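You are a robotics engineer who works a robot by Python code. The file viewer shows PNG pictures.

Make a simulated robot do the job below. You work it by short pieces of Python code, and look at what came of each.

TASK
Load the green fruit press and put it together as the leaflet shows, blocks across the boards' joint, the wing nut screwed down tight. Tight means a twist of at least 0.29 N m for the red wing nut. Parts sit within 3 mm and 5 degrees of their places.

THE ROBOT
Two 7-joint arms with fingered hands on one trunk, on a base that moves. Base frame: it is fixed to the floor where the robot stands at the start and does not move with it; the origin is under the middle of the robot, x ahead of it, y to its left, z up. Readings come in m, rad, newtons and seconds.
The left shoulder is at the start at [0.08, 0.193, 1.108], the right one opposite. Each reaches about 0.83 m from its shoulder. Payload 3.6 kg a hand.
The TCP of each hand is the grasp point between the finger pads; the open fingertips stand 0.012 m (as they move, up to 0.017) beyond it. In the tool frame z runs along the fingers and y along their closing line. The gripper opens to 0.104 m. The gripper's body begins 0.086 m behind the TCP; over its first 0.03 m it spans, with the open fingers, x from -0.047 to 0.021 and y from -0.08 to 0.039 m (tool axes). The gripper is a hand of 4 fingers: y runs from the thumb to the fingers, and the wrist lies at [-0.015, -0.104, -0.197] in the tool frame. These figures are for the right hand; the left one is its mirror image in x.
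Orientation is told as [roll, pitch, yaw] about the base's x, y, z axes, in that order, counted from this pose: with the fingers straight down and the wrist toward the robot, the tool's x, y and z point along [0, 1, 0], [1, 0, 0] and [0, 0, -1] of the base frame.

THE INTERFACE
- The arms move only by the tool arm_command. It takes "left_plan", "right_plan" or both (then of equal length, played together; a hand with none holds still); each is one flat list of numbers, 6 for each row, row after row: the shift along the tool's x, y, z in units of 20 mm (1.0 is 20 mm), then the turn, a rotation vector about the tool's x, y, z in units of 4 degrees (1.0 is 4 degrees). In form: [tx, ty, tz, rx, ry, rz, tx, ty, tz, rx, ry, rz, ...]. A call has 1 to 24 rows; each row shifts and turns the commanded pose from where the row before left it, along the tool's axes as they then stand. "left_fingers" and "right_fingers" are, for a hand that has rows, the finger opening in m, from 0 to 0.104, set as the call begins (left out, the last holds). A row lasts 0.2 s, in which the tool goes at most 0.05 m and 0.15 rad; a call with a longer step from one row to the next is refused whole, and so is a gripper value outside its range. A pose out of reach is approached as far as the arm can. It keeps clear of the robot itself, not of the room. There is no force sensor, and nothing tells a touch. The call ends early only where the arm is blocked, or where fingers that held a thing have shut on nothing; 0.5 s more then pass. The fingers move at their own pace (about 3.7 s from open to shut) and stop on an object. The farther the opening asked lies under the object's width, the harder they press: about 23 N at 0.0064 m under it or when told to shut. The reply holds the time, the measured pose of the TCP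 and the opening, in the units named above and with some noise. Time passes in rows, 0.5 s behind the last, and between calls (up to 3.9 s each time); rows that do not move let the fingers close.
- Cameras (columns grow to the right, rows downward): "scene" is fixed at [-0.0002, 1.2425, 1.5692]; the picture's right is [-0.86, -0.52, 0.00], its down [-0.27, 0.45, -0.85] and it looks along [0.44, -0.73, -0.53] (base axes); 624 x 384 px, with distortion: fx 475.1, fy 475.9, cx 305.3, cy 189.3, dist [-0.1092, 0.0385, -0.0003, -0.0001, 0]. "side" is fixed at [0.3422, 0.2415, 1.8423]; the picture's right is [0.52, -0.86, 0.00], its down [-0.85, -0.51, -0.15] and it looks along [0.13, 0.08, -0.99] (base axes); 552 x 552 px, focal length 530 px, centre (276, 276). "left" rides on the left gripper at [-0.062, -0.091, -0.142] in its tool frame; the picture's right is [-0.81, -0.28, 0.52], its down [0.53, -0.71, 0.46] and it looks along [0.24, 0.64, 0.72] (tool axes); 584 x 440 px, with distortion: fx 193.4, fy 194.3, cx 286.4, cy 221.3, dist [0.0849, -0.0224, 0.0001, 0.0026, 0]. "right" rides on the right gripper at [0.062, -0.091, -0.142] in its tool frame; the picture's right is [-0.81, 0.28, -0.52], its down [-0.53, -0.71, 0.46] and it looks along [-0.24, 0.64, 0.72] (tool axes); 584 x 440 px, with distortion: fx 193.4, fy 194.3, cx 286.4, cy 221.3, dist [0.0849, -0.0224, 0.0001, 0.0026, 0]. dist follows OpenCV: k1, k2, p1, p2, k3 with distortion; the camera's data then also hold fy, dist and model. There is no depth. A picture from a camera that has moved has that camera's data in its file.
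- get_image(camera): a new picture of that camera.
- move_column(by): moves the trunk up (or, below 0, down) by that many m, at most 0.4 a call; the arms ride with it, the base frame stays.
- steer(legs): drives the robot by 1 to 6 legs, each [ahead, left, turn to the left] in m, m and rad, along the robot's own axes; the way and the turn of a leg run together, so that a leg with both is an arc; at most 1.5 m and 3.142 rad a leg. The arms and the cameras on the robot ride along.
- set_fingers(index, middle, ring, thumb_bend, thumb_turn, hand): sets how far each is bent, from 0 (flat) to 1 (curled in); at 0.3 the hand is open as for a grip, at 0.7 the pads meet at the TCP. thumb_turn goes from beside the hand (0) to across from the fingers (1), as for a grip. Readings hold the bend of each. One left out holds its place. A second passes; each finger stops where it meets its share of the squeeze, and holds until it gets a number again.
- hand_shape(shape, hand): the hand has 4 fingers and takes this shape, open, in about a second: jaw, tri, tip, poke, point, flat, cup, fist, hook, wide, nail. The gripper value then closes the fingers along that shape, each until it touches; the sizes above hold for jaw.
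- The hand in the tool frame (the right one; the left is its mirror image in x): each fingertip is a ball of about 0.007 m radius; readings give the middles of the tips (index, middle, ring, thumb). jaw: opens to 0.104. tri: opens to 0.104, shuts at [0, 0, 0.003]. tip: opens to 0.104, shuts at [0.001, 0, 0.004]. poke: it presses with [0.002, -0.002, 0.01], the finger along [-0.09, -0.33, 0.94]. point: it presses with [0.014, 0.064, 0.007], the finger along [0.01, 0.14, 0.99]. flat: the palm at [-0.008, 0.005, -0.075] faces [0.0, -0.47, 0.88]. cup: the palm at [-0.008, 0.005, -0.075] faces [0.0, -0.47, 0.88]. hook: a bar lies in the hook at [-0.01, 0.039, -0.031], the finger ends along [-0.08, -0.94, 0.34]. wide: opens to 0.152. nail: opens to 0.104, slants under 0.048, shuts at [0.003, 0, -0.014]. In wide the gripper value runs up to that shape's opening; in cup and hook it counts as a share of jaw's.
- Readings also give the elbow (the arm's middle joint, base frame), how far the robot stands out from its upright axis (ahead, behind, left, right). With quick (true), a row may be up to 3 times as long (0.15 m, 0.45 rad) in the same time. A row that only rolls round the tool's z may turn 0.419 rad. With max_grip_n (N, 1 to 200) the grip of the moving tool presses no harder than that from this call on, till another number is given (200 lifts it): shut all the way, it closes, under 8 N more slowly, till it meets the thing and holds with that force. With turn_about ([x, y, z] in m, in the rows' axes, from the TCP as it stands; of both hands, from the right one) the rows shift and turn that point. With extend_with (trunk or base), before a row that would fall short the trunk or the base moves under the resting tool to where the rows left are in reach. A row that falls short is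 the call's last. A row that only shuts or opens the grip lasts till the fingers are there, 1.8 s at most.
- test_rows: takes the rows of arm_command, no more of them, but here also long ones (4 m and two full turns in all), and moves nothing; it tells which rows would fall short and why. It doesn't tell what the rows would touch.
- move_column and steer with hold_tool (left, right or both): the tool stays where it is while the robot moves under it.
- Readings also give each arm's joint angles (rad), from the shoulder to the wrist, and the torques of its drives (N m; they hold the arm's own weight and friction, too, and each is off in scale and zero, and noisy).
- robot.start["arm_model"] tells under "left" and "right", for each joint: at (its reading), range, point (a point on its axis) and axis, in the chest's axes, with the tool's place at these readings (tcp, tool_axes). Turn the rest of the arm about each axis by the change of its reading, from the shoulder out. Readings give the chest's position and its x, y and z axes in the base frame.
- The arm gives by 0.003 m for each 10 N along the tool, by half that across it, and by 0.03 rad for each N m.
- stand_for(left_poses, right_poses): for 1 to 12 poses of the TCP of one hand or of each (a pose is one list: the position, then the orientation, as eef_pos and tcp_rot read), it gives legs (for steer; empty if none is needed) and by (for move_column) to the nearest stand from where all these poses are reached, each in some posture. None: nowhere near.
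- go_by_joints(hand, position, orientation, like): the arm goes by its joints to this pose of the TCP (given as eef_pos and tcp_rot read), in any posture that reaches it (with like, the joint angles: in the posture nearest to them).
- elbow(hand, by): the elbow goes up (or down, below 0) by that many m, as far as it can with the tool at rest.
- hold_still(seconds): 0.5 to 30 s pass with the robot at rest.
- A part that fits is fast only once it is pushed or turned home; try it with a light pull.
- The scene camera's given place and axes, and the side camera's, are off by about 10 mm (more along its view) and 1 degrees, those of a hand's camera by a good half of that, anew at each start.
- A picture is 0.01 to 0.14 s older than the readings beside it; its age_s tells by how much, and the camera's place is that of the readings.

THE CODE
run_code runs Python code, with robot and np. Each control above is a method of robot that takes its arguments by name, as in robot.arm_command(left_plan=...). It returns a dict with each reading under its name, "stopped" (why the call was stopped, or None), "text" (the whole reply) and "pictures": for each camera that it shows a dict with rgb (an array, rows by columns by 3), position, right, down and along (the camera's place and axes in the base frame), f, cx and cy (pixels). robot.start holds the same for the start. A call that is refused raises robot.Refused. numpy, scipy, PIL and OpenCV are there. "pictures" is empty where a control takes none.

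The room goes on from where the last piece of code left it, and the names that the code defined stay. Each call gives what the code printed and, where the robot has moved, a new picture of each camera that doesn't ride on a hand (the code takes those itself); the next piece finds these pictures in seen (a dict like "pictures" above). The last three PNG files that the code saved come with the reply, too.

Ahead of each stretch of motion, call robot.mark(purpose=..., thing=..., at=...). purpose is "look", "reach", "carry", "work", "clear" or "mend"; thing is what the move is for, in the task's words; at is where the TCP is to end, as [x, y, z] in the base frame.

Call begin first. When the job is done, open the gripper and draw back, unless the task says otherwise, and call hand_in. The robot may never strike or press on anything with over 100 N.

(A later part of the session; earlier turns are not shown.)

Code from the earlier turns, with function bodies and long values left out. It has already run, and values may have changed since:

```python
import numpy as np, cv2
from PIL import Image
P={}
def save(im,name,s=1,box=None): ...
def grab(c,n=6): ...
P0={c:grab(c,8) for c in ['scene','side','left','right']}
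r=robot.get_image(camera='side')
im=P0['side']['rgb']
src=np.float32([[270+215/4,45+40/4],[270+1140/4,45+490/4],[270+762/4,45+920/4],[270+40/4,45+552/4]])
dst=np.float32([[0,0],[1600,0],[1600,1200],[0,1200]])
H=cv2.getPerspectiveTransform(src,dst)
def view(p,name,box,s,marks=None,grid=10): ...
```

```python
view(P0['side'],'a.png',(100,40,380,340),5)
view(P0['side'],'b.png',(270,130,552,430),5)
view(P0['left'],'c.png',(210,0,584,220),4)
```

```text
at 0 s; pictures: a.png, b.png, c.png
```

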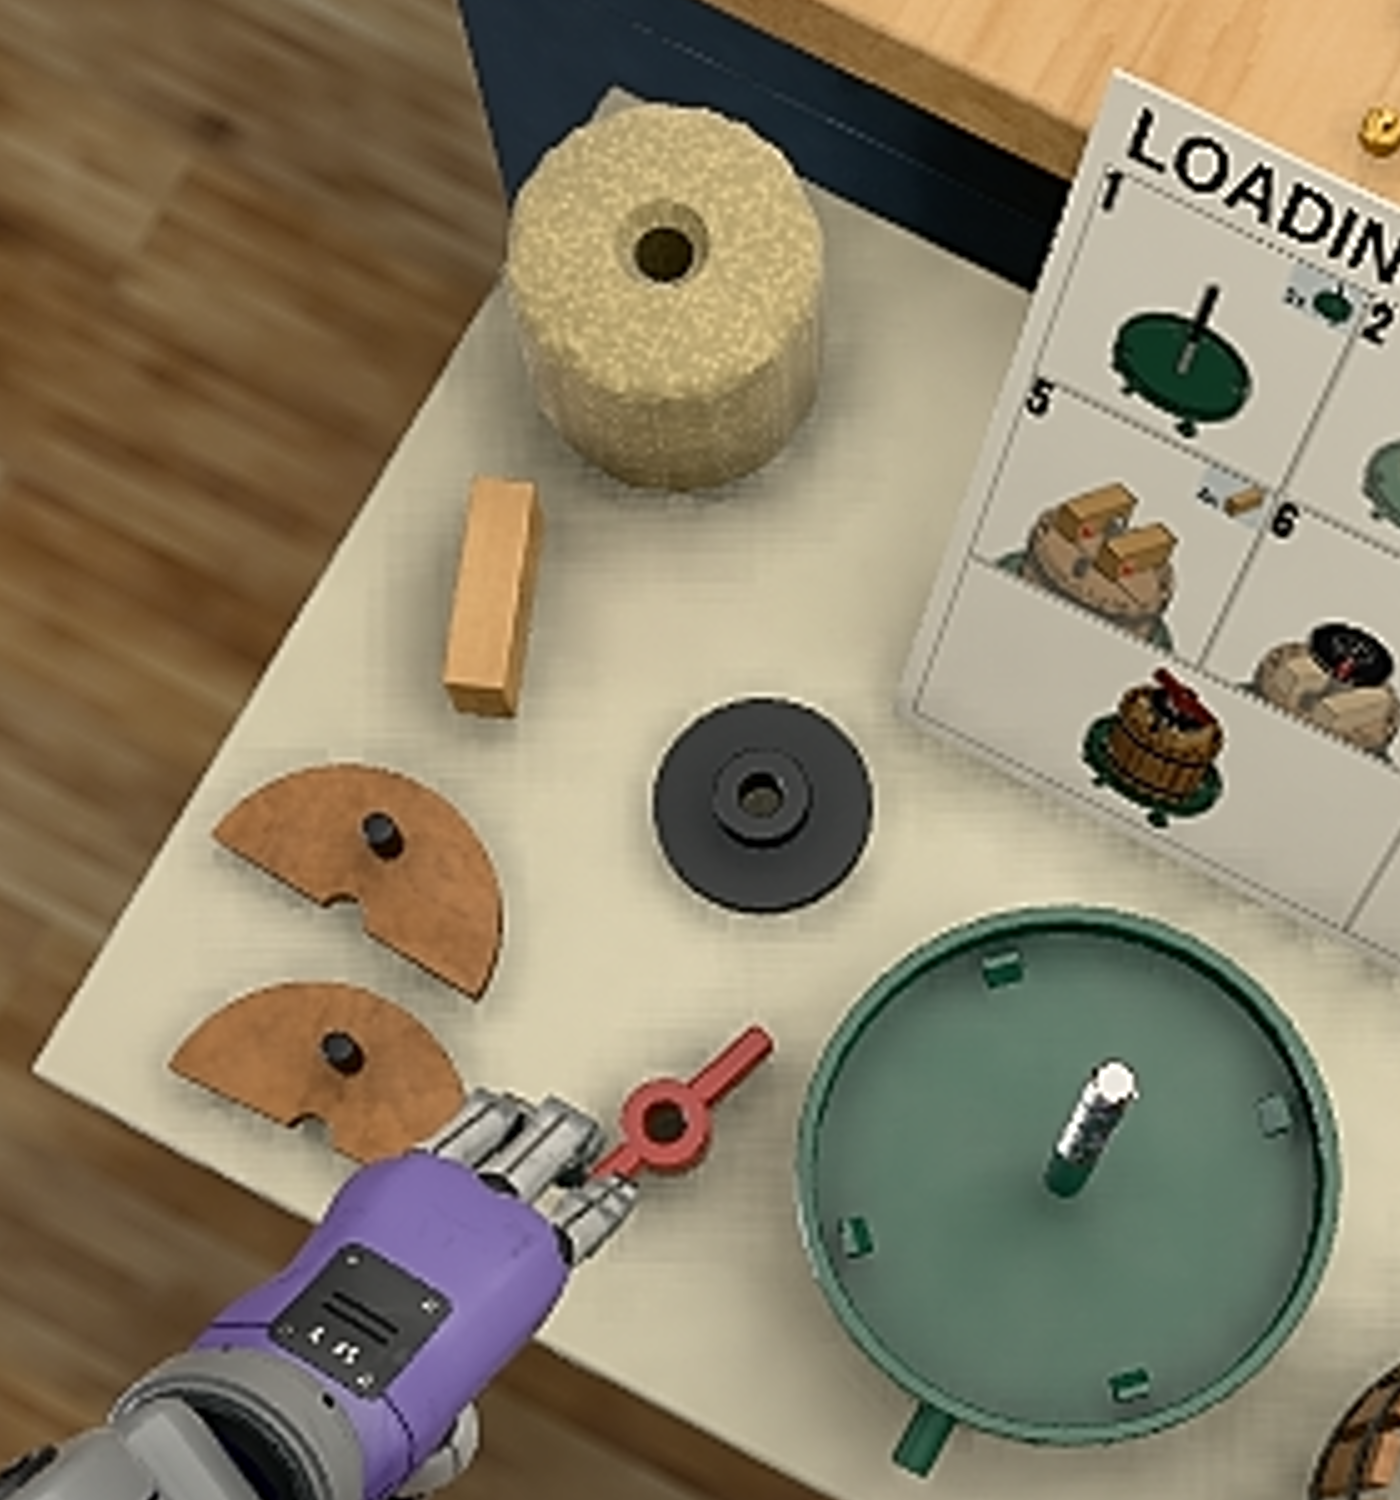

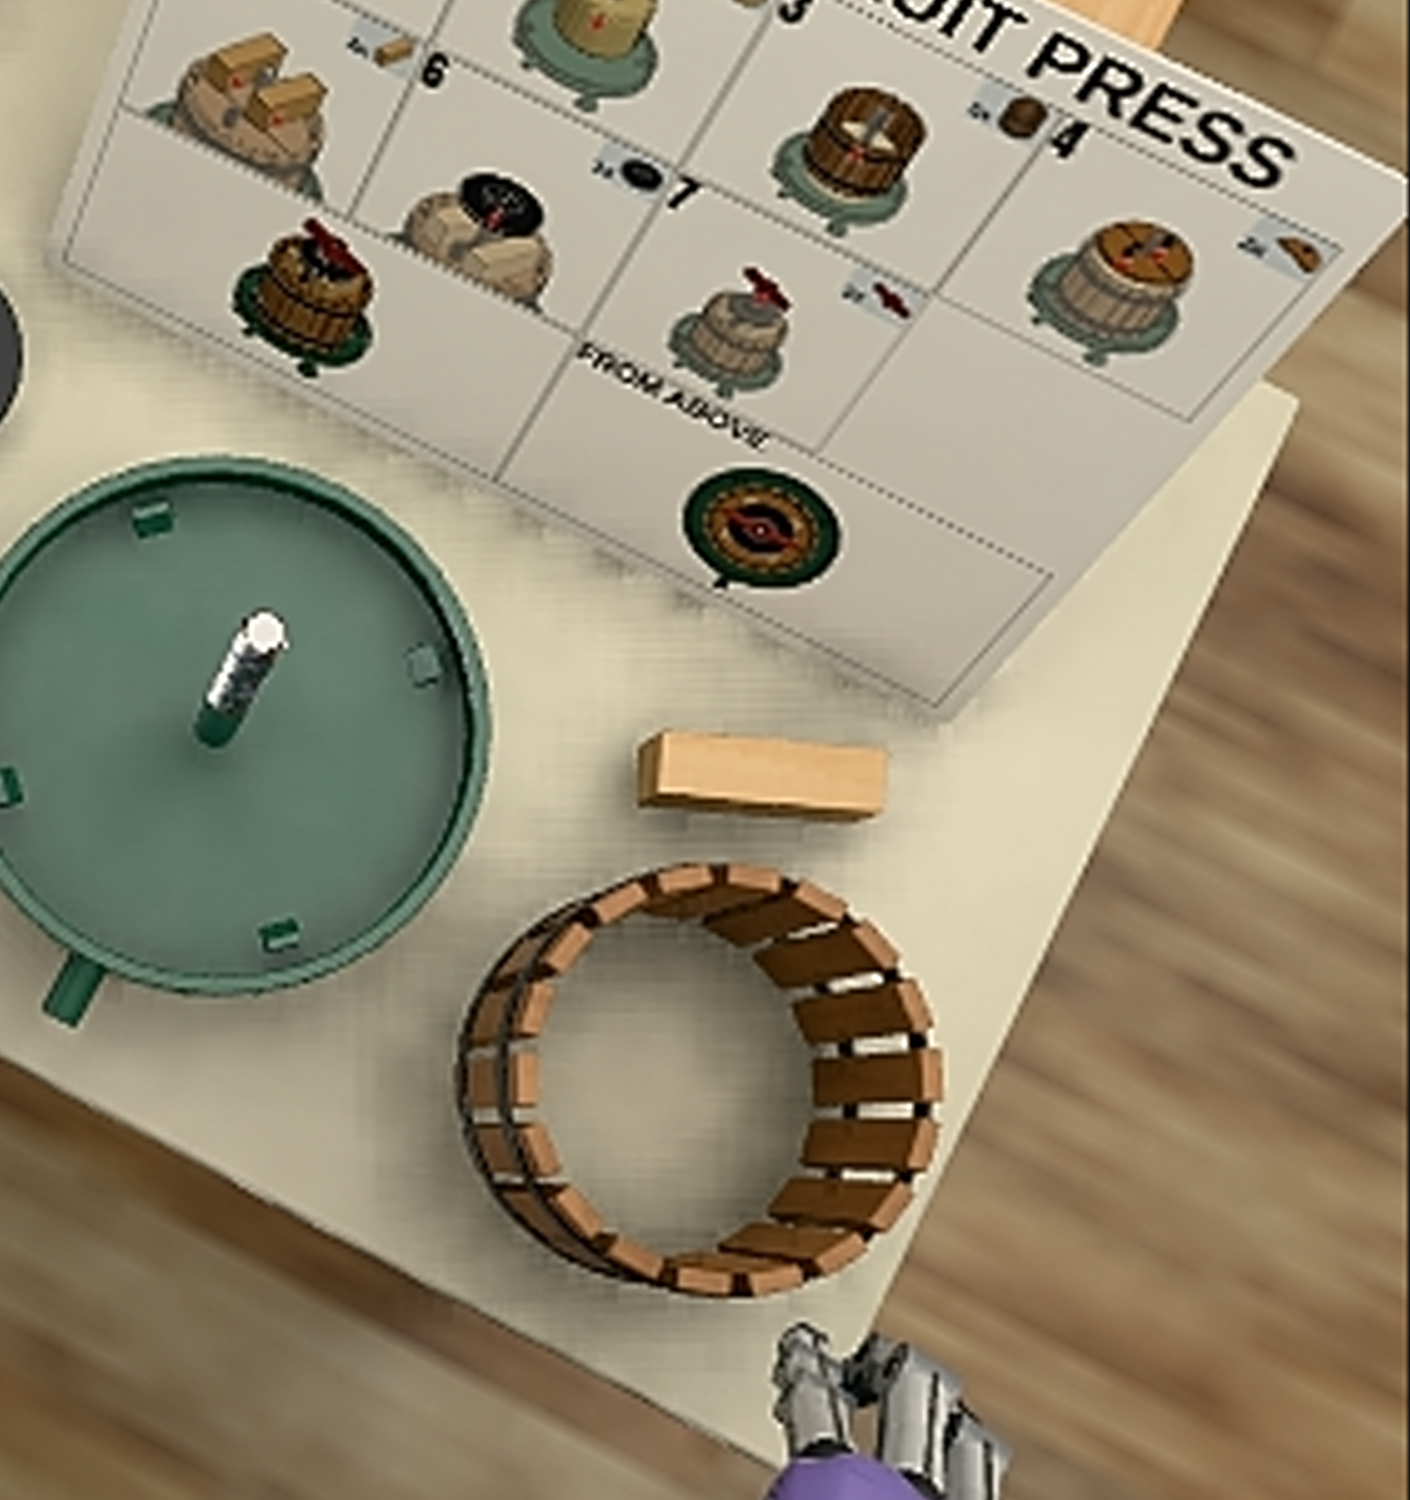

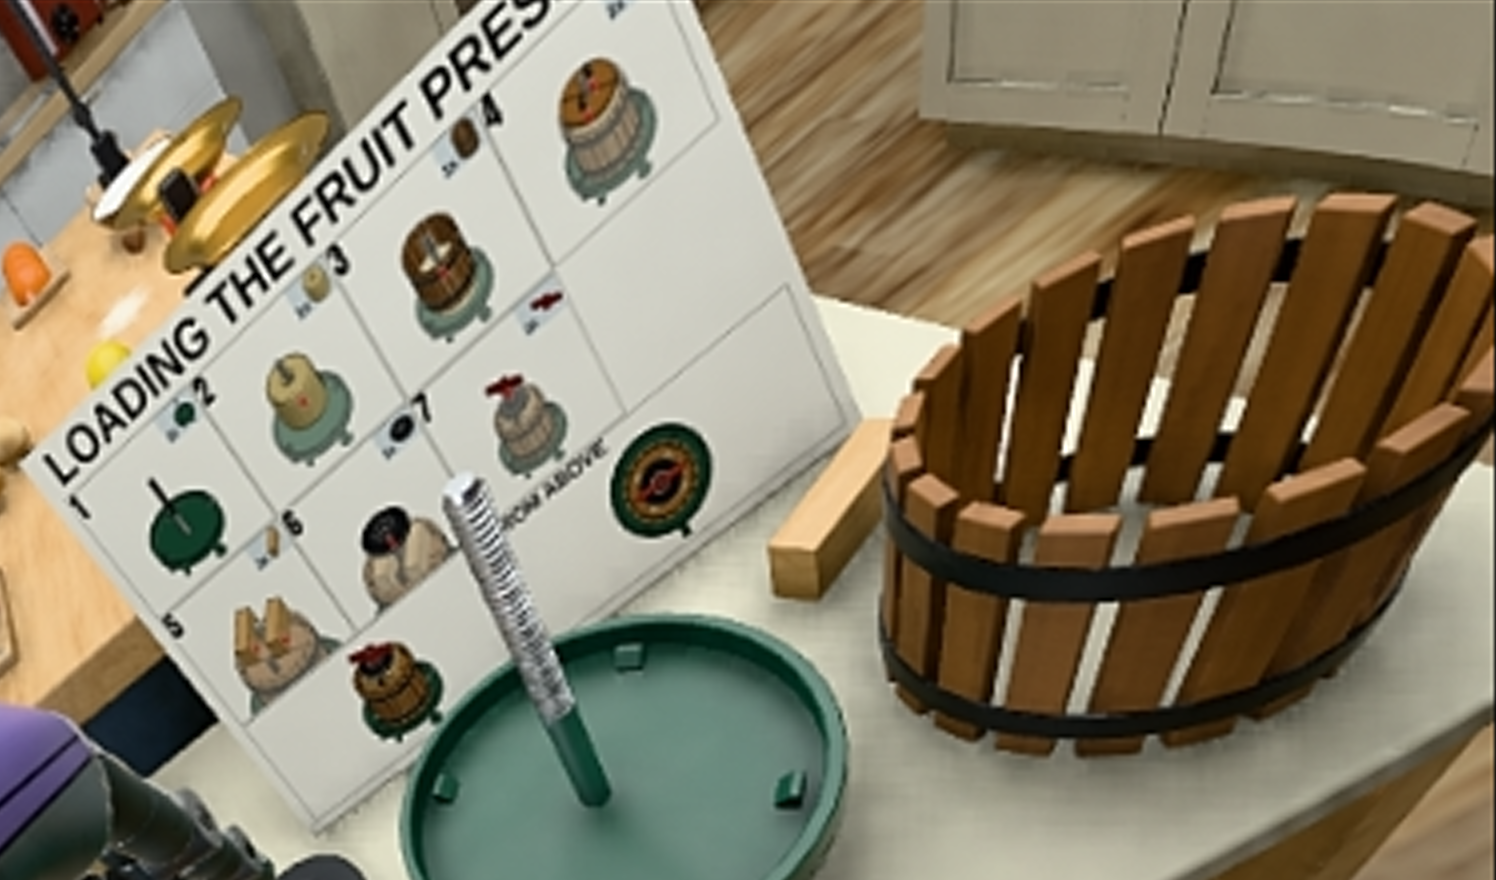

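```python
from scipy.spatial.transform import Rotation as Rot
from scipy.optimize import least_squares
np.set_printoptions(precision=4,suppress=True,linewidth=160)
def camR(p):
    R=np.array([p['right'],p['down'],p['along']],float).T
    U,_,Vt=np.linalg.svd(R); return U@Vt
CAL={c:np.zeros(6) for c in ['scene','side','left','right']}
def campose(p,cal=None):
    d=(cal or CAL)[p['cam']]
    R=camR(p); return R@Rot.from_rotvec(d[3:]).as_matrix(), np.array(p['position'])+R@d[:3]
def proj(p,X,cal=None):
    R,t=campose(p,cal); X=np.asarray(X,float); q=(X-t)@R
    x=q[...,0]/q[...,2]; y=q[...,1]/q[...,2]
    if 'dist' in p:
        k1,k2,p1,p2,k3=p['dist']; r2=x*x+y*y; s=1+k1*r2+k2*r2*r2
        x,y=x*s+2*p1*x*y+p2*(r2+2*x*x), y*s+p1*(r2+2*y*y)+2*p2*x*y
    return np.stack([p['f']*x+p['cx']-.5,p.get('fy',p['f'])*y+p['cy']-.5],-1)
def ray(p,uv,cal=None):
    R,t=campose(p,cal)
    xd=(uv[0]+.5-p['cx'])/p['f']; yd=(uv[1]+.5-p['cy'])/p.get('fy',p['f']); x,y=xd,yd
    if 'dist' in p:
        k1,k2,p1,p2,k3=p['dist']
        for i in range(30):
            r2=x*x+y*y; s=1+k1*r2+k2*r2*r2
            x,y=(xd-2*p1*x*y-p2*(r2+2*x*x))/s,(yd-p1*(r2+2*y*y)-2*p2*x*y)/s
    d=R@np.array([x,y,1]); return t,d/np.linalg.norm(d)
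def onz(p,uv,z):
    t,d=ray(p,uv); return t+d*(z-t[2])/d[2]
def tri(lst):
    A=np.zeros((3,3));b=np.zeros(3)
    for p,uv in lst:
        t,d=ray(p,uv); M=np.eye(3)-np.outer(d,d); A+=M;b+=M@t
    return np.linalg.solve(A,b)
for c in P0: P0[c]['cam']=c
OBS=[]
def add(p,org,s,d):
    for k,v in d.items(): OBS.append((p,k,np.array(org)+np.array(v)/s))
add(P0['scene'],(140,130),5,dict(rodtop=(989,72),rodbase=(982,383),plate=(684,560),nut=(944,595),cake=(281,484),k1=(704,733),k2=(893,751),b1L=(686,890),b1R=(836,720),b2L=(899,908),b2R=(1012,729),tNL=(903,1034),tFL=(56,682),tNR=(1398,256),iBL=(618,507),c56=(567,158),c67=(662,88),fa=(841,205),bm=(792,328),lTL=(346,48),A1=(406,686),A4=(582,697),A3=(592,665),A2=(416,653)))
add(P0['side'],(100,40),5,dict(rodtop=(1115,1082),rodbase=(1063,1180),plate=(761,794),nut=(663,1123),cake=(661,241),k1=(378,829),k2=(338,1048),b1L=(212,833),b1R=(478,998),b2L=(168,1066),tNL=(33,1071),tFL=(615,86),iBL=(914,711),r3L=(971,555),c56=(1278,494),bm=(1346,931),lTL=(1116,68),A1=(475,478),A2=(533,482),A3=(503,688),A4=(444,683)))
add(P0['side'],(270,130),5,dict(c67=(672,170),fa=(760,530),iBR=(937,706),r3R=(1052,576),c34=(933,295),s7=(816,452),tFR=(1298,402),B1=(665,731),B2=(887,748),B4=(657,791),s4=(1189,421)))
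add(P0['left'],(230,100),5,dict(rodtop=(478,112),rodbase=(644,492),plate=(271,629),nut=(422,802),b1R=(272,902),b2R=(396,1032),b2L=(148,1190),tNL=(92,1322),iBL=(295,527),r3L=(208,405),c56=(244,143),fa=(727,103)))
add(P0['left'],(210,0),4,dict(c67=(408,396),c34=(553,268),s7=(625,414),r3R=(787,284),iBR=(848,424),s4=(718,120),lTL=(20,460),B1=(769,545),B4=(818,548),B2=(864,420)))
add(P0['right'],(0,0),4,dict(rodtop=(598,343),rodbase=(598,705),plate=(342,446),nut=(147,611),cake=(300,54),iBL=(511,462),r3L=(555,323),c56=(781,302),c67=(936,418),c34=(1077,521),s7=(1013,630),fa=(980,687),r3R=(1126,714),s4=(1196,606),bm=(829,654),tFR=(1190,720),tNR=(1031,1240),A1=(84,165),A2=(145,193),A3=(52,279)))
cams=['scene','side','left','right']
def bundle(extra=None,verbose=True):
    global CAL,PT
    names=sorted({k for _,k,_ in OBS if sum(o[1]==k for o in OBS)>1})
    X0=np.array([tri([(p,uv) for p,k2,uv in OBS if k2==k]) for k in names])
    obs=[o for o in OBS if o[1] in names]
    groups={}
    for p,k,uv in obs: groups.setdefault(id(p),(p,[],[])); groups[id(p)][1].append(names.index(k)); groups[id(p)][2].append(uv)
    def f(x):
        cal={c:x[6*i:6*i+6] for i,c in enumerate(cams)}; XX=x[24:].reshape(-1,3); X=dict(zip(names,XX))
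        r=[((proj(p,XX[ix],cal)-np.array(uv))/0.5).ravel() for p,ix,uv in groups.values()]
        for c in cams:
            s=1 if c in('scene','side') else .55
            r.append(cal[c]/(s*np.array([.006,.006,.009,.011,.011,.011])))
        zs=np.array([X[k][2] for k in ['tNL','tFL','tNR','tFR']]); r.append((zs-zs.mean())/.0007)
        zs=np.array([X[k][2] for k in ['b1L','b1R','b2L','b2R']]); r.append((zs-zs.mean())/.0007)
        zs=np.array([X[k][2] for k in ['A1','A2','A3','A4','B1','B2','B4']]); r.append((zs-zs.mean())/.0007)
        r.append((X['rodtop'][:2]-X['rodbase'][:2])/.0005)
        for g in (['iBL','bm','iBR'],['r3L','s7','r3R'],['c56','c67','c34','s4']):
            zs=np.array([X[k][2] for k in g]); r.append((zs-zs.mean())/.0005)
        if extra: r+=extra(X,cal)
        return np.concatenate(r)
    s=least_squares(f,np.r_[np.concatenate([CAL[c] for c in cams]),X0.ravel()],loss='soft_l1',x_scale=.01)
    CAL={c:s.x[6*i:6*i+6] for i,c in enumerate(cams)}; PT=dict(zip(names,s.x[24:].reshape(-1,3)))
    cov=np.linalg.inv(s.jac.T@s.jac); sd=np.sqrt(np.diag(cov))
    for c in cams: print(c,CAL[c])
    if verbose:
      for i,k in enumerate(names): print(k,PT[k],sd[24+3*i:27+3*i],[round(float(np.linalg.norm(proj(p,PT[k])-uv)),1) for p,k2,uv in obs if k2==k])
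bundle()
```

```text
scene [ 0.0007  0.0006 -0.0059  0.0026 -0.0185  0.008 ]
side [ 0.0005  0.0003  0.007  -0.0014  0.0093 -0.006 ]
left [-0.0009 -0.0047 -0.001   0.0032  0.0066  0.0009]
right [-0.0018  0.0016 -0.0001  0.0006 -0.0042  0.0006]
A1 [0.6491 0.6093 0.8001] [0.0047 0.0046 0.0051] [0.5, 0.1, 0.6]
A2 [0.6596 0.5879 0.7998] [0.0048 0.0045 0.0051] [0.1, 0.2, 0.4]
A3 [0.5783 0.5511 0.8004] [0.0043 0.0041 0.0051] [0.2, 0.4, 0.2]
A4 [0.5682 0.5722 0.8001] [0.0043 0.0042 0.0051] [0.1, 0.1]
B1 [0.6164 0.0998 0.8   ] [0.0047 0.0037 0.0051] [0.1, 0.1]
B2 [0.6562 0.0213 0.7999] [0.0051 0.0041 0.0051] [0.2, 0.4]
B4 [0.5938 0.0896 0.8002] [0.0046 0.0037 0.0051] [0.6, 0.5]
b1L [0.4697 0.6285 0.7716] [0.0039 0.0045 0.0052] [0.3, 0.2]
b1R [0.4683 0.4964 0.7717] [0.0039 0.0038 0.0052] [0.7, 0.2, 1.1]
b2L [0.3792 0.5895 0.772 ] [0.0036 0.0041 0.0052] [0.2, 0.3, 0.4]
b2R [0.3898 0.457  0.7717] [0.0037 0.0036 0.0052] [0.9, 0.4]
bm [0.6798 0.2061 0.7724] [0.0051 0.0036 0.0055] [0.6, 0.6, 0.6]
c34 [0.7725 0.1114 0.9237] [0.0056 0.0037 0.0045] [0.1, 0.6, 0.6]
c56 [0.7598 0.3136 0.9237] [0.0053 0.0035 0.0045] [0.2, 0.1, 0.9, 1.7]
c67 [0.7641 0.2137 0.9237] [0.0054 0.0035 0.0045] [0.1, 0.4, 1.9, 0.7]
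cake [0.7507 0.5768 0.8623] [0.0053 0.0046 0.0049] [0.4, 0.6, 0.3]
fa [0.7049 0.1079 0.8078] [0.0053 0.0037 0.0054] [0.3, 0.1, 0.0, 0.2]
iBL [0.6668 0.4081 0.7721] [0.0049 0.0037 0.0054] [0.3, 0.3, 0.5, 0.3]
iBR [0.6905 0.006  0.7721] [0.0054 0.0043 0.0055] [0.2, 0.4]
k1 [0.5029 0.5621 0.7995] [0.004  0.0041 0.0052] [0.1, 0.1]
k2 [0.4191 0.5266 0.7995] [0.0037 0.0038 0.0051] [0.1, 0.1]
lTL [0.8132 0.4249 1.0271] [0.0055 0.0039 0.0041] [0.3, 0.2, 0.4]
nut [0.4619 0.402  0.7898] [0.0037 0.0033 0.0051] [0.2, 0.2, 0.2, 0.1]
plate [0.5991 0.4415 0.7843] [0.0044 0.0037 0.0053] [0.1, 0.4, 0.1, 0.1]
r3L [0.7097 0.4094 0.8474] [0.005  0.0038 0.0049] [0.2, 0.6, 0.1]
r3R [0.7335 0.0091 0.8472] [0.0056 0.0042 0.005 ] [0.2, 0.2, 0.6]
rodbase [0.5216 0.2528 0.815 ] [0.0038 0.003  0.0051] [0.2, 0.4, 0.5, 0.2]
rodtop [0.5217 0.2529 1.0101] [0.0038 0.0029 0.0037] [0.4, 0.6, 0.5, 0.2]
s4 [0.7793 0.0116 0.9238] [0.0058 0.0041 0.0045] [0.3, 0.4, 0.2]
s7 [0.7297 0.1095 0.8474] [0.0054 0.0037 0.005 ] [0.2, 0.1, 0.6]
tFL [0.8461 0.6696 0.7572] [0.0063 0.0054 0.0054] [0.5, 0.4]
tFR [ 0.8903 -0.0663  0.7573] [0.0071 0.0051 0.0054] [0.1, 0.4]
tNL [0.3482 0.6402 0.7571] [0.0036 0.0044 0.0054] [0.2, 0.1, 0.1]
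tNR [ 0.395  -0.0964  0.7571] [0.004  0.0046 0.0055] [0.3, 0.2]
at 0 s; pictures: none, as the robot has not moved
```

```python
def circ(c,r,z,n=72):
    a=np.linspace(0,2*np.pi,n,endpoint=False); return np.c_[c[0]+r*np.cos(a),c[1]+r*np.sin(a),np.full(n,z)]
def fitcirc(lst,x0,fixz=None,fixc=None):
    # lst: (p,org,s,[pts])
    def un(x):
        x=x.copy()
        if fixz is not None: x[2]=fixz
        if fixc is not None: x[:2]=fixc
        return x
    def f(x):
        x=un(x); r=[]
        for p,org,s,pts in lst:
            C=proj(p,circ(x[:2],x[3],x[2],720))
            for q in pts:
                q=np.array(org)+np.array(q)/s
                i=np.argmin(((C-q)**2).sum(1)); t=C[(i+1)%720]-C[i-1]; t/=np.linalg.norm(t)
                r.append(t[0]*(q-C[i])[1]-t[1]*(q-C[i])[0])
        return np.array(r)
    s=least_squares(f,np.array(x0,float),x_scale=.01,diff_step=1e-4); return un(s.x),np.round(np.sqrt(np.mean(s.fun**2)),2)
S,Sc,L,Rr=P0['side'],P0['scene'],P0['left'],P0['right']
print('cake top',fitcirc([(S,(100,40),5,[(508,250),(668,102),(822,245),(555,145),(785,150)]),(Sc,(140,130),5,[(157,505),(300,421),(407,475),(200,447)])],[.75,.577,.86,.06]))
print('cake bottom',fitcirc([(S,(100,40),5,[(680,489),(570,440),(790,435)]),(Sc,(140,130),5,[(290,708),(400,668),(200,675)]),(Rr,(0,0),4,[(400,309),(300,290),(220,238),(462,285)])],[.75,.577,.76,.06]))
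print('cake hole out',fitcirc([(S,(100,40),5,[(613,243),(710,243),(661,197)])],[.75,.577,.86,.02],fixz=.862))
print('cake hole in',fitcirc([(S,(100,40),5,[(634,254),(693,254),(663,226),(663,282)])],[.75,.577,.86,.01],fixz=.855))
print('basket top outer',fitcirc([(S,(270,130),5,[(943,1075),(516,1078),(755,866),(702,1293),(880,940),(560,937),(570,1222),(897,1212)]),(Rr,(0,0),4,[(965,775),(1128,950),(842,888),(990,1047),(880,995),(1080,838)]),(L,(210,0),4,[(1080,535),(1195,522),(1358,195),(1258,200),(1060,262),(990,528)])],[.5,.05,.89,.08]))
print('basket top inner',fitcirc([(S,(270,130),5,[(922,1075),(538,1078),(753,886),(703,1273),(864,953),(577,953),(585,1208),(882,1198)]),(L,(210,0),4,[(1080,516),(1193,504),(1355,209),(1258,212),(1065,274),(992,510)])],[.5,.05,.89,.07]))
print('basket bottom inner',fitcirc([(S,(270,130),5,[(813,1080),(800,1020),(768,965),(806,1143),(778,1200),(730,1240)]),(Rr,(0,0),4,[(930,897),(975,920),(1008,955),(1027,1000),(890,893)])],[.5,.05,.76,.07]))
print('tray rim outer',fitcirc([(S,(100,40),5,[(797,1170),(1075,905),(1342,1180),(1070,1445),(875,985),(1265,1365)]),(L,(230,100),5,[(400,540),(720,268),(960,420),(620,712)]),(Rr,(0,0),4,[(280,650),(480,519),(821,720)])],[.52,.25,.83,.1]))
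print('plate',fitcirc([(S,(100,40),5,[(653,805),(873,805),(763,698)]),(Sc,(140,130),5,[(601,590),(690,528),(769,580)]),(Rr,(0,0),4,[(222,445),(310,404),(400,425)]),(L,(230,100),5,[(310,568),(219,665)])],[.6,.44,.77,.044]))
print('boss',fitcirc([(S,(100,40),5,[(713,795),(809,795),(761,748),(761,839)])],[.6,.44,.78,.02],fixz=.784))
print('plate hole',fitcirc([(S,(100,40),5,[(738,795),(785,795),(761,772),(761,816)])],[.6,.44,.78,.01],fixz=.784))
print('nut hub',fitcirc([(L,(230,100),5,[(388,805),(460,805),(422,766),(425,842)])],[.46,.4,.79,.02],fixz=.79))
print('nut hole',fitcirc([(L,(230,100),5,[(403,802),(442,802),(422,782),(423,823)])],[.46,.4,.79,.01],fixz=.79))
U=lambda org,s,q: np.array(org)+np.array(q)/s
print('wing far',tri([(S,U((100,40),5,(762,1032))),(Sc,U((140,130),5,(874,549))),(L,U((230,100),5,(408,697)))]))
print('wing near',tri([(Sc,U((140,130),5,(1019,643))),(L,U((230,100),5,(441,928)))]))
print('wing near low',tri([(Sc,U((140,130),5,(1017,670))),(L,U((230,100),5,(457,939)))]))
for q in [(1002,968),(1272,1113),(1130,1386),(855,1236)]: X=onz(S,U((100,40),5,q),.822); print('lug',X,np.linalg.norm(X[:2]-PT['rodtop'][:2]))
print('spout',tri([(S,U((100,40),5,(908,1468))),(L,U((230,100),5,(868,725))),(Rr,U((0,0),4,(382,883)))]))
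view(P0['scene'],'a.png',(250,225,360,320),12)
view(P0['right'],'b.png',(0,70,170,190),9)
view(P0['left'],'c.png',(260,200,360,300),12)
```

```text
cake top (array([0.7511, 0.5757, 0.8584, 0.0626]), np.float64(0.29))
cake bottom (array([0.7508, 0.5766, 0.7647, 0.0594]), np.float64(0.34))
cake hole out (array([0.7513, 0.5774, 0.862 , 0.0191]), np.float64(0.0))
cake hole in (array([0.7504, 0.5765, 0.855 , 0.0118]), np.float64(0.05))
basket top outer (array([0.4948, 0.0325, 0.8912, 0.0761]), np.float64(0.81))
basket top inner (array([0.4954, 0.033 , 0.892 , 0.0685]), np.float64(0.49))
basket bottom inner (array([0.4973, 0.0317, 0.7508, 0.0722]), np.float64(0.47))
tray rim outer (array([0.5218, 0.2528, 0.8313, 0.1048]), np.float64(0.28))
plate (array([0.5996, 0.4409, 0.7705, 0.0457]), np.float64(0.26))
boss (array([0.5998, 0.4411, 0.784 , 0.0195]), np.float64(0.09))
plate hole (array([0.5997, 0.4408, 0.784 , 0.0095]), np.float64(0.07))
nut hub (array([0.4615, 0.4015, 0.79  , 0.0172]), np.float64(0.01))
nut hole (array([0.4621, 0.4018, 0.79  , 0.0093]), np.float64(0.01))
wing far [0.5134 0.3874 0.789 ]
wing near [0.4105 0.4163 0.7894]
wing near low [0.4104 0.4169 0.7717]
lug [0.5795 0.3161 0.822 ] 0.0856603555272122
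lug [0.5847 0.1967 0.822 ] 0.08446186161658521
lug [0.4644 0.1901 0.822 ] 0.08502750037902117
lug [0.459  0.3101 0.822 ] 0.08486505607008171
spout [0.3939 0.2466 0.8185]
at 0 s; pictures: a.png, b.png, c.png
```

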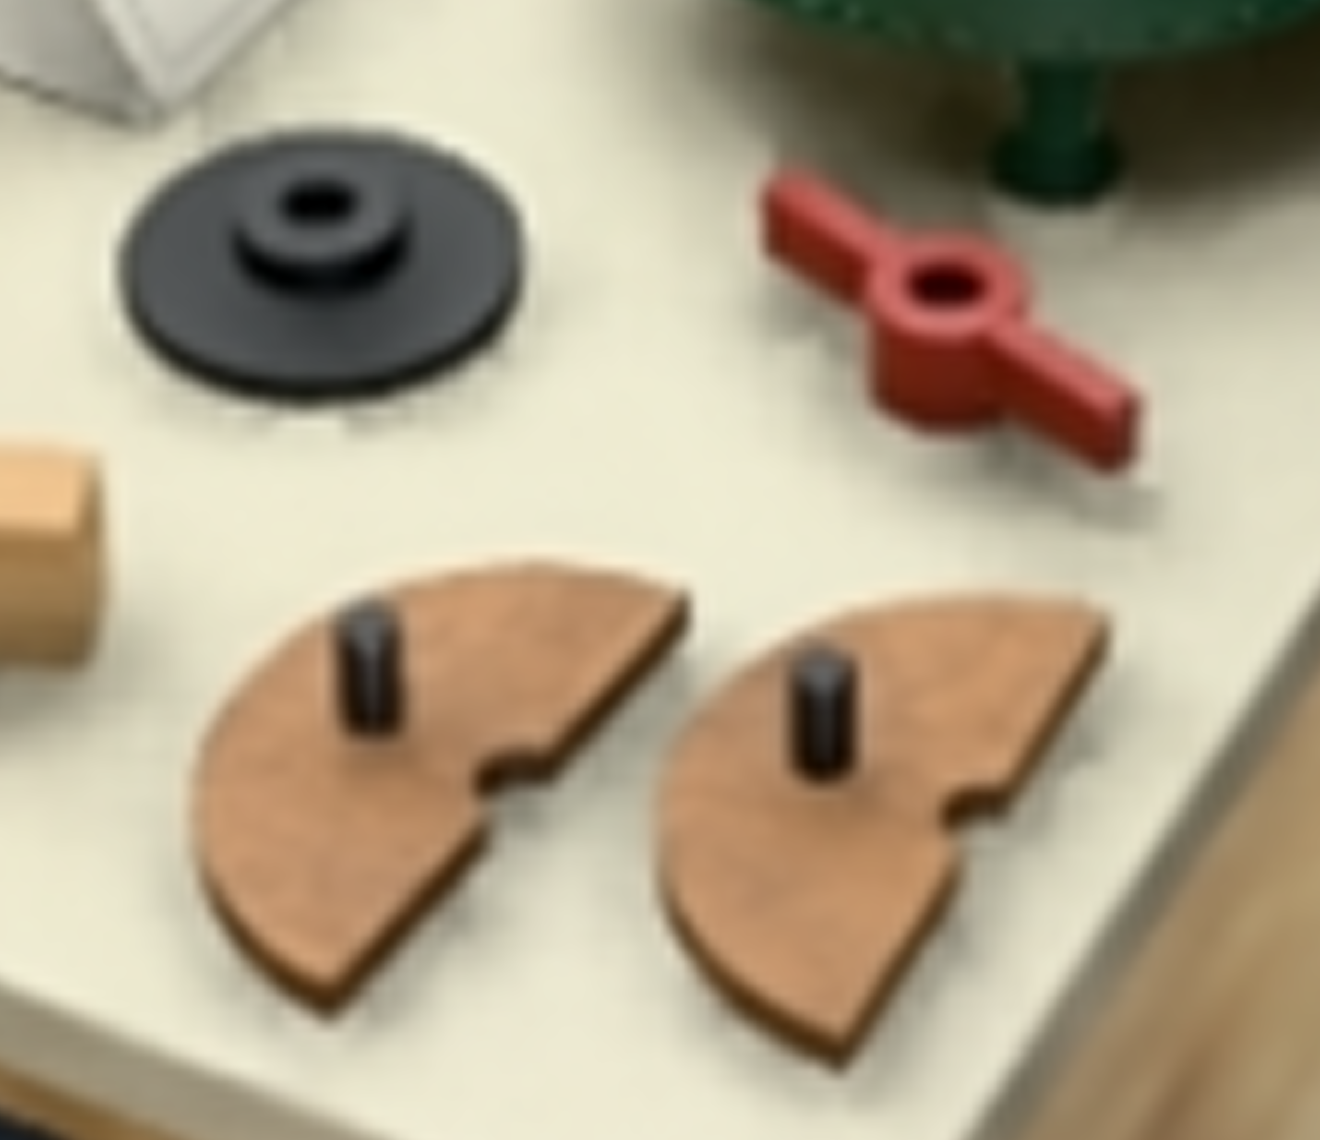

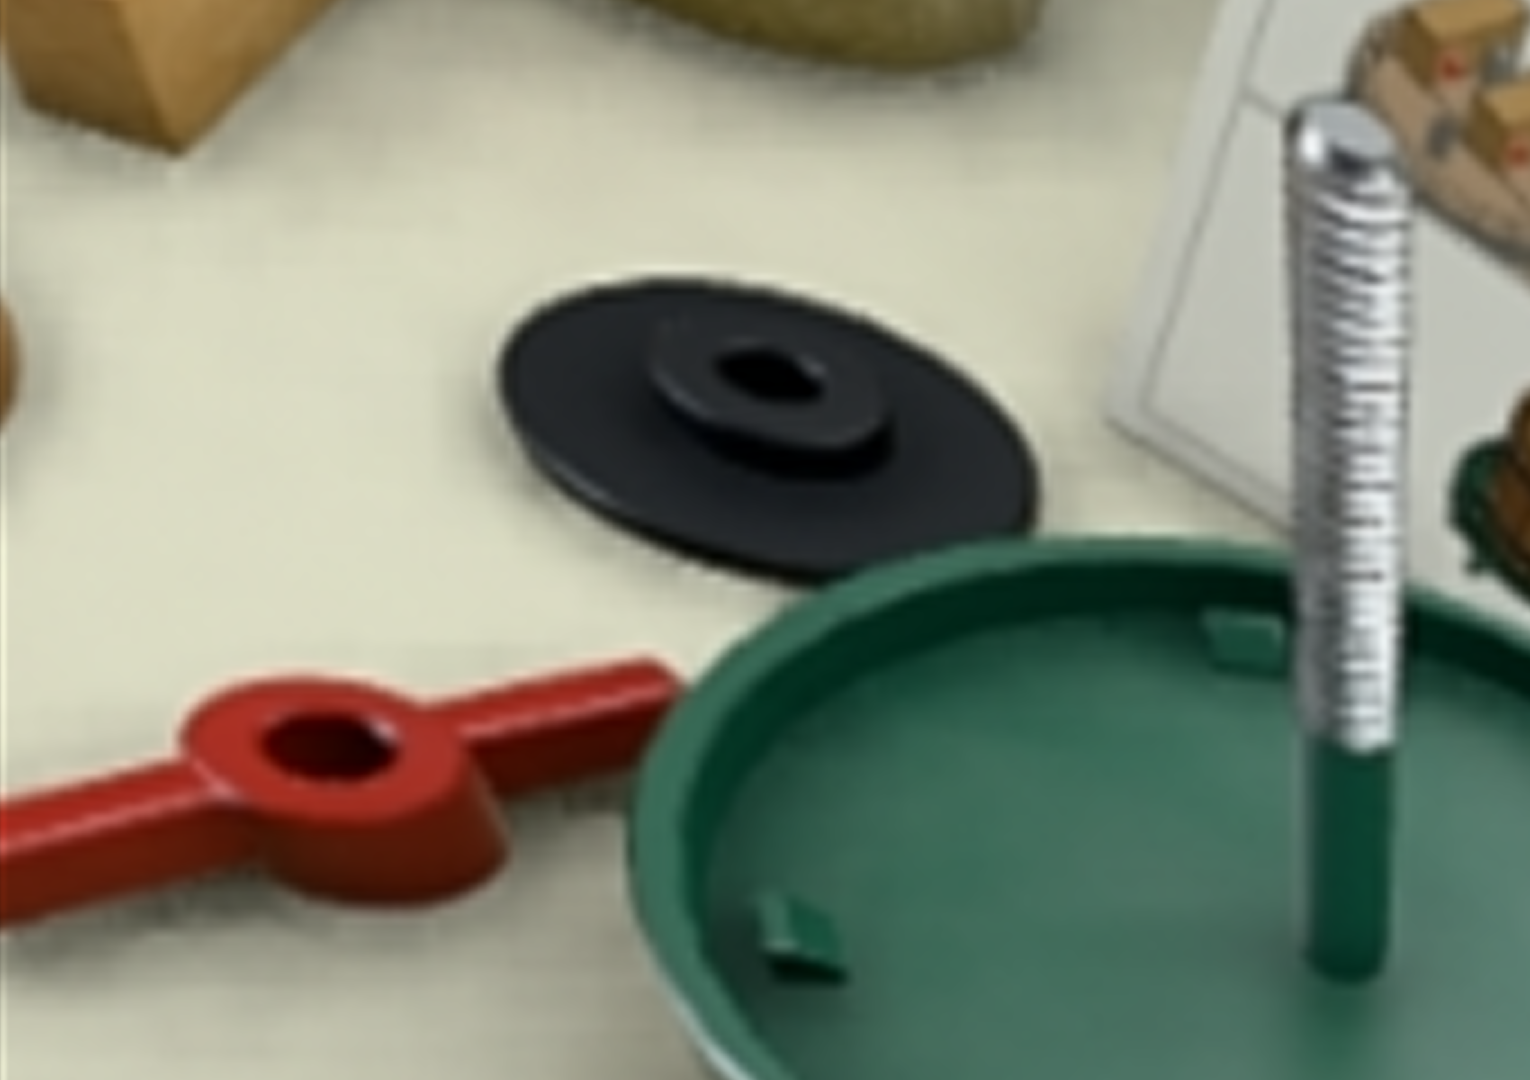

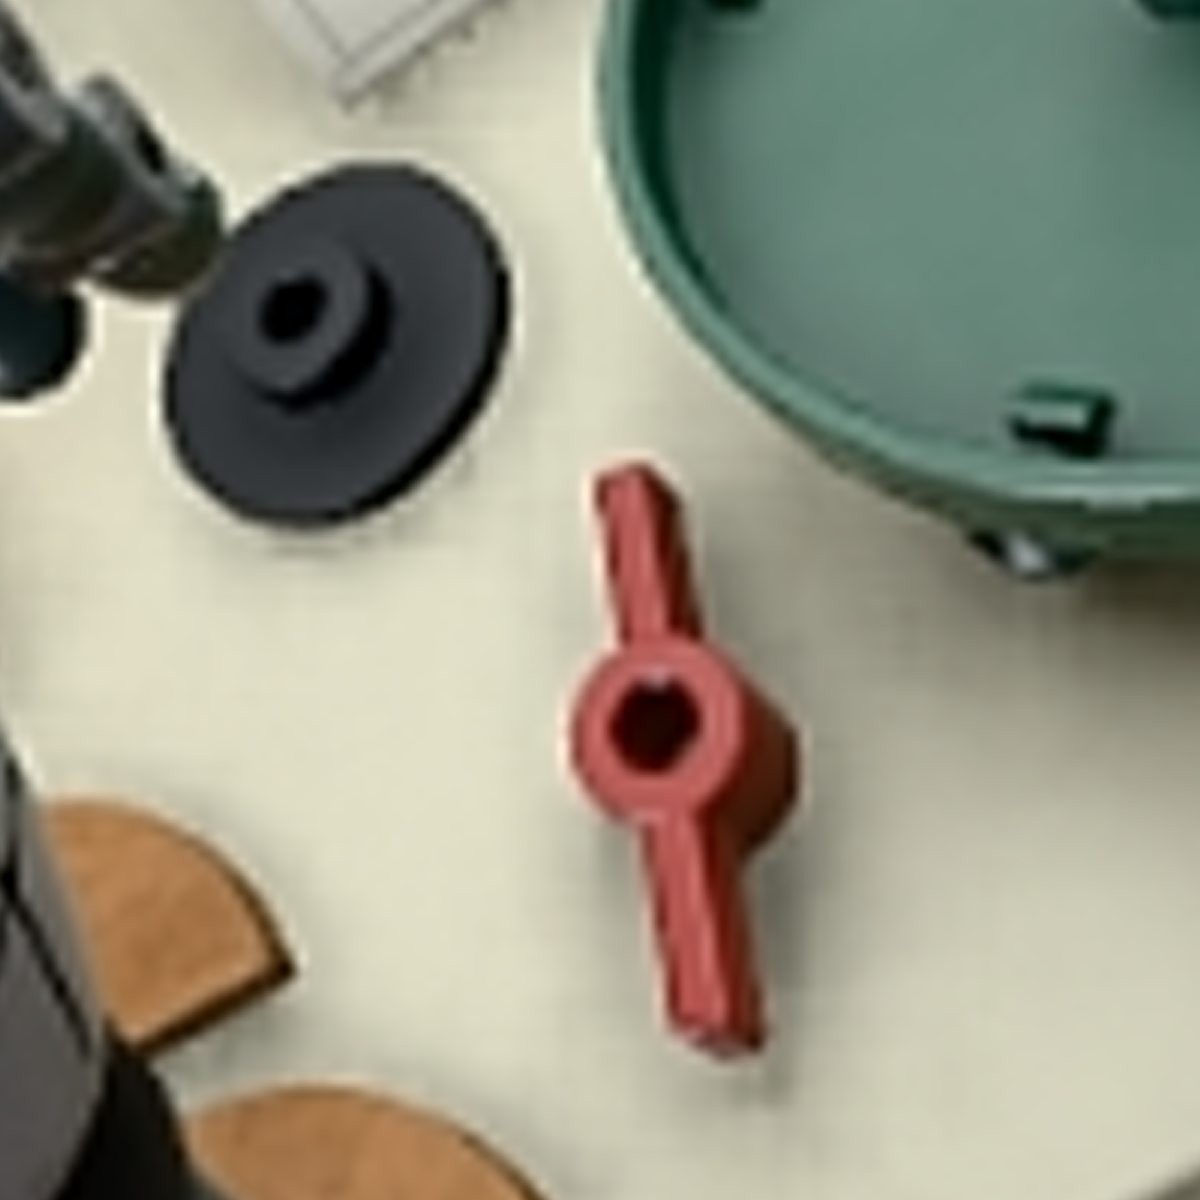

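```python
R0=np.array([[0,1,0],[1,0,0],[0,0,-1.]]).T
def RR(roll=0,pitch=0,yaw=0): return Rot.from_euler('xyz',[roll,pitch,yaw],degrees=True).as_matrix()@R0
def Rof(rpy): return Rot.from_euler('xyz',rpy).as_matrix()@R0
def rpy(R): return Rot.from_matrix(R@R0.T).as_euler('xyz')
def rows_of(p0,Ra,poses):
    out=[]
    for p,R in poses:
        p=np.array(p,float)
        out+=list(Ra.T@(p-p0)/.02)+list(np.degrees(Rot.from_matrix(Ra.T@R).as_rotvec())/4); p0,Ra=p,R
    return [float(v) for v in out]
st=robot.start
CMD={h:(np.array(st[h+'_eef_pos']),Rof(st[h+'_tcp_rot'])) for h in('left','right')}
def test(h,poses,off=(0,0,0)):
    r=robot.test_rows(**{h+'_plan':rows_of(*CMD[h],[(np.array(p)-off,R) for p,R in poses])}); return r
ROD=np.array([.5217,.2529])
seqL=[([.66,.58,.93],RR(-50,0,75)),([.751,.577,.835],RR(-50,0,75)),([.70,.55,1.0],RR(-50,0,70)),([*ROD,1.11],RR(-50,0,40)),([*ROD,.89],RR(-50,0,40)),([.45,.35,1.0],RR(-45,0,30)),
([.503,.562,.9],RR(-10,0,-90)),([.503,.562,.79],RR(-10,0,-90)),([.556,.253,1.05],RR(-10,0,-90)),([.556,.253,.945],RR(-10,0,-90)),([.556,.253,1.05],RR(-10,0,-90)),([.419,.527,.79],RR(-10,0,-90)),([.43,.45,1.0],RR(-10,0,0)),([.488,.253,1.0],RR(-10,0,90)),([.488,.253,.945],RR(-10,0,90))]
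for off in [(0,0,0),(0,.15,0),(0,.25,0),(0,.32,0),(0,.25,.1)]:
    r=test('left',seqL,off); print(off,r['text'],'\n')
print(r.keys())
view(P0['scene'],'a.png',(335,100,445,200),10)
```

```text
(0, 0, 0) left hand would fall short: row 2, 7, 8, 9 (row 2: the arm is stretched; short by 0.006 m and 0.0 rad; another posture of the arm reaches the last pose; with extend_with the robot looks for a place from which the rows are in reach)
left fingertips at the last pose, as now bent (base frame): [[0.495, 0.312, 0.944], [0.479, 0.313, 0.94], [0.461, 0.314, 0.941], [0.489, 0.195, 0.944]] 

(0, 0.15, 0) left hand would fall short: row 6, 7, 14, 15 (row 6: joint 4 at its end (1 is at the shoulder); short by 0.097 m and 0.122 rad; the last pose is in reach with the trunk moved by -0.05 m; with extend_with the robot looks for a place from which the rows are in reach)
left fingertips at the last pose, as now bent (base frame): [[0.495, 0.162, 0.944], [0.479, 0.163, 0.94], [0.461, 0.164, 0.941], [0.489, 0.045, 0.944]] 

(0, 0.25, 0) left hand would fall short: row 5, 6, 7, 9, 10, 11, 12, 14, 15 (row 5: the arm would meet the other arm; short by 0.214 m and 0.0 rad; the last pose is in reach with the trunk moved by -0.05 m; with extend_with the robot looks for a place from which the rows are in reach)
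left fingertips at the last pose, as now bent (base frame): [[0.495, 0.062, 0.944], [0.479, 0.063, 0.94], [0.461, 0.064, 0.941], [0.489, -0.055, 0.944]] 

(0, 0.32, 0) left hand would fall short: row 4, 5, 6, 7, 9, 10, 11, 12, 14, 15 (row 4: the arm would meet the other arm; short by 0.128 m and 0.175 rad; the last pose is in reach with the trunk moved by 0.1 m; with extend_with the robot looks for a place from which the rows are in reach)
left fingertips at the last pose, as now bent (base frame): [[0.495, -0.008, 0.944], [0.479, -0.007, 0.94], [0.461, -0.006, 0.941], [0.489, -0.125, 0.944]] 

(0, 0.25, 0.1) left hand would fall short: row 4, 6, 7, 14, 15 (row 4: the arm would meet the other arm; short by 0.009 m and 0.017 rad; the last pose is in reach with the trunk moved by 0.05 m; with extend_with the robot looks for a place from which the rows are in reach)
left fingertips at the last pose, as now bent (base frame): [[0.495, 0.062, 0.844], [0.479, 0.063, 0.84], [0.461, 0.064, 0.841], [0.489, -0.055, 0.844]] 

dict_keys(['stopped', 'text', 'left hand would fall short', 'left fingertips at the last pose, as now bent (base frame)', 'pictures'])
at 0 s; pictures: scene, side, a.png
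```

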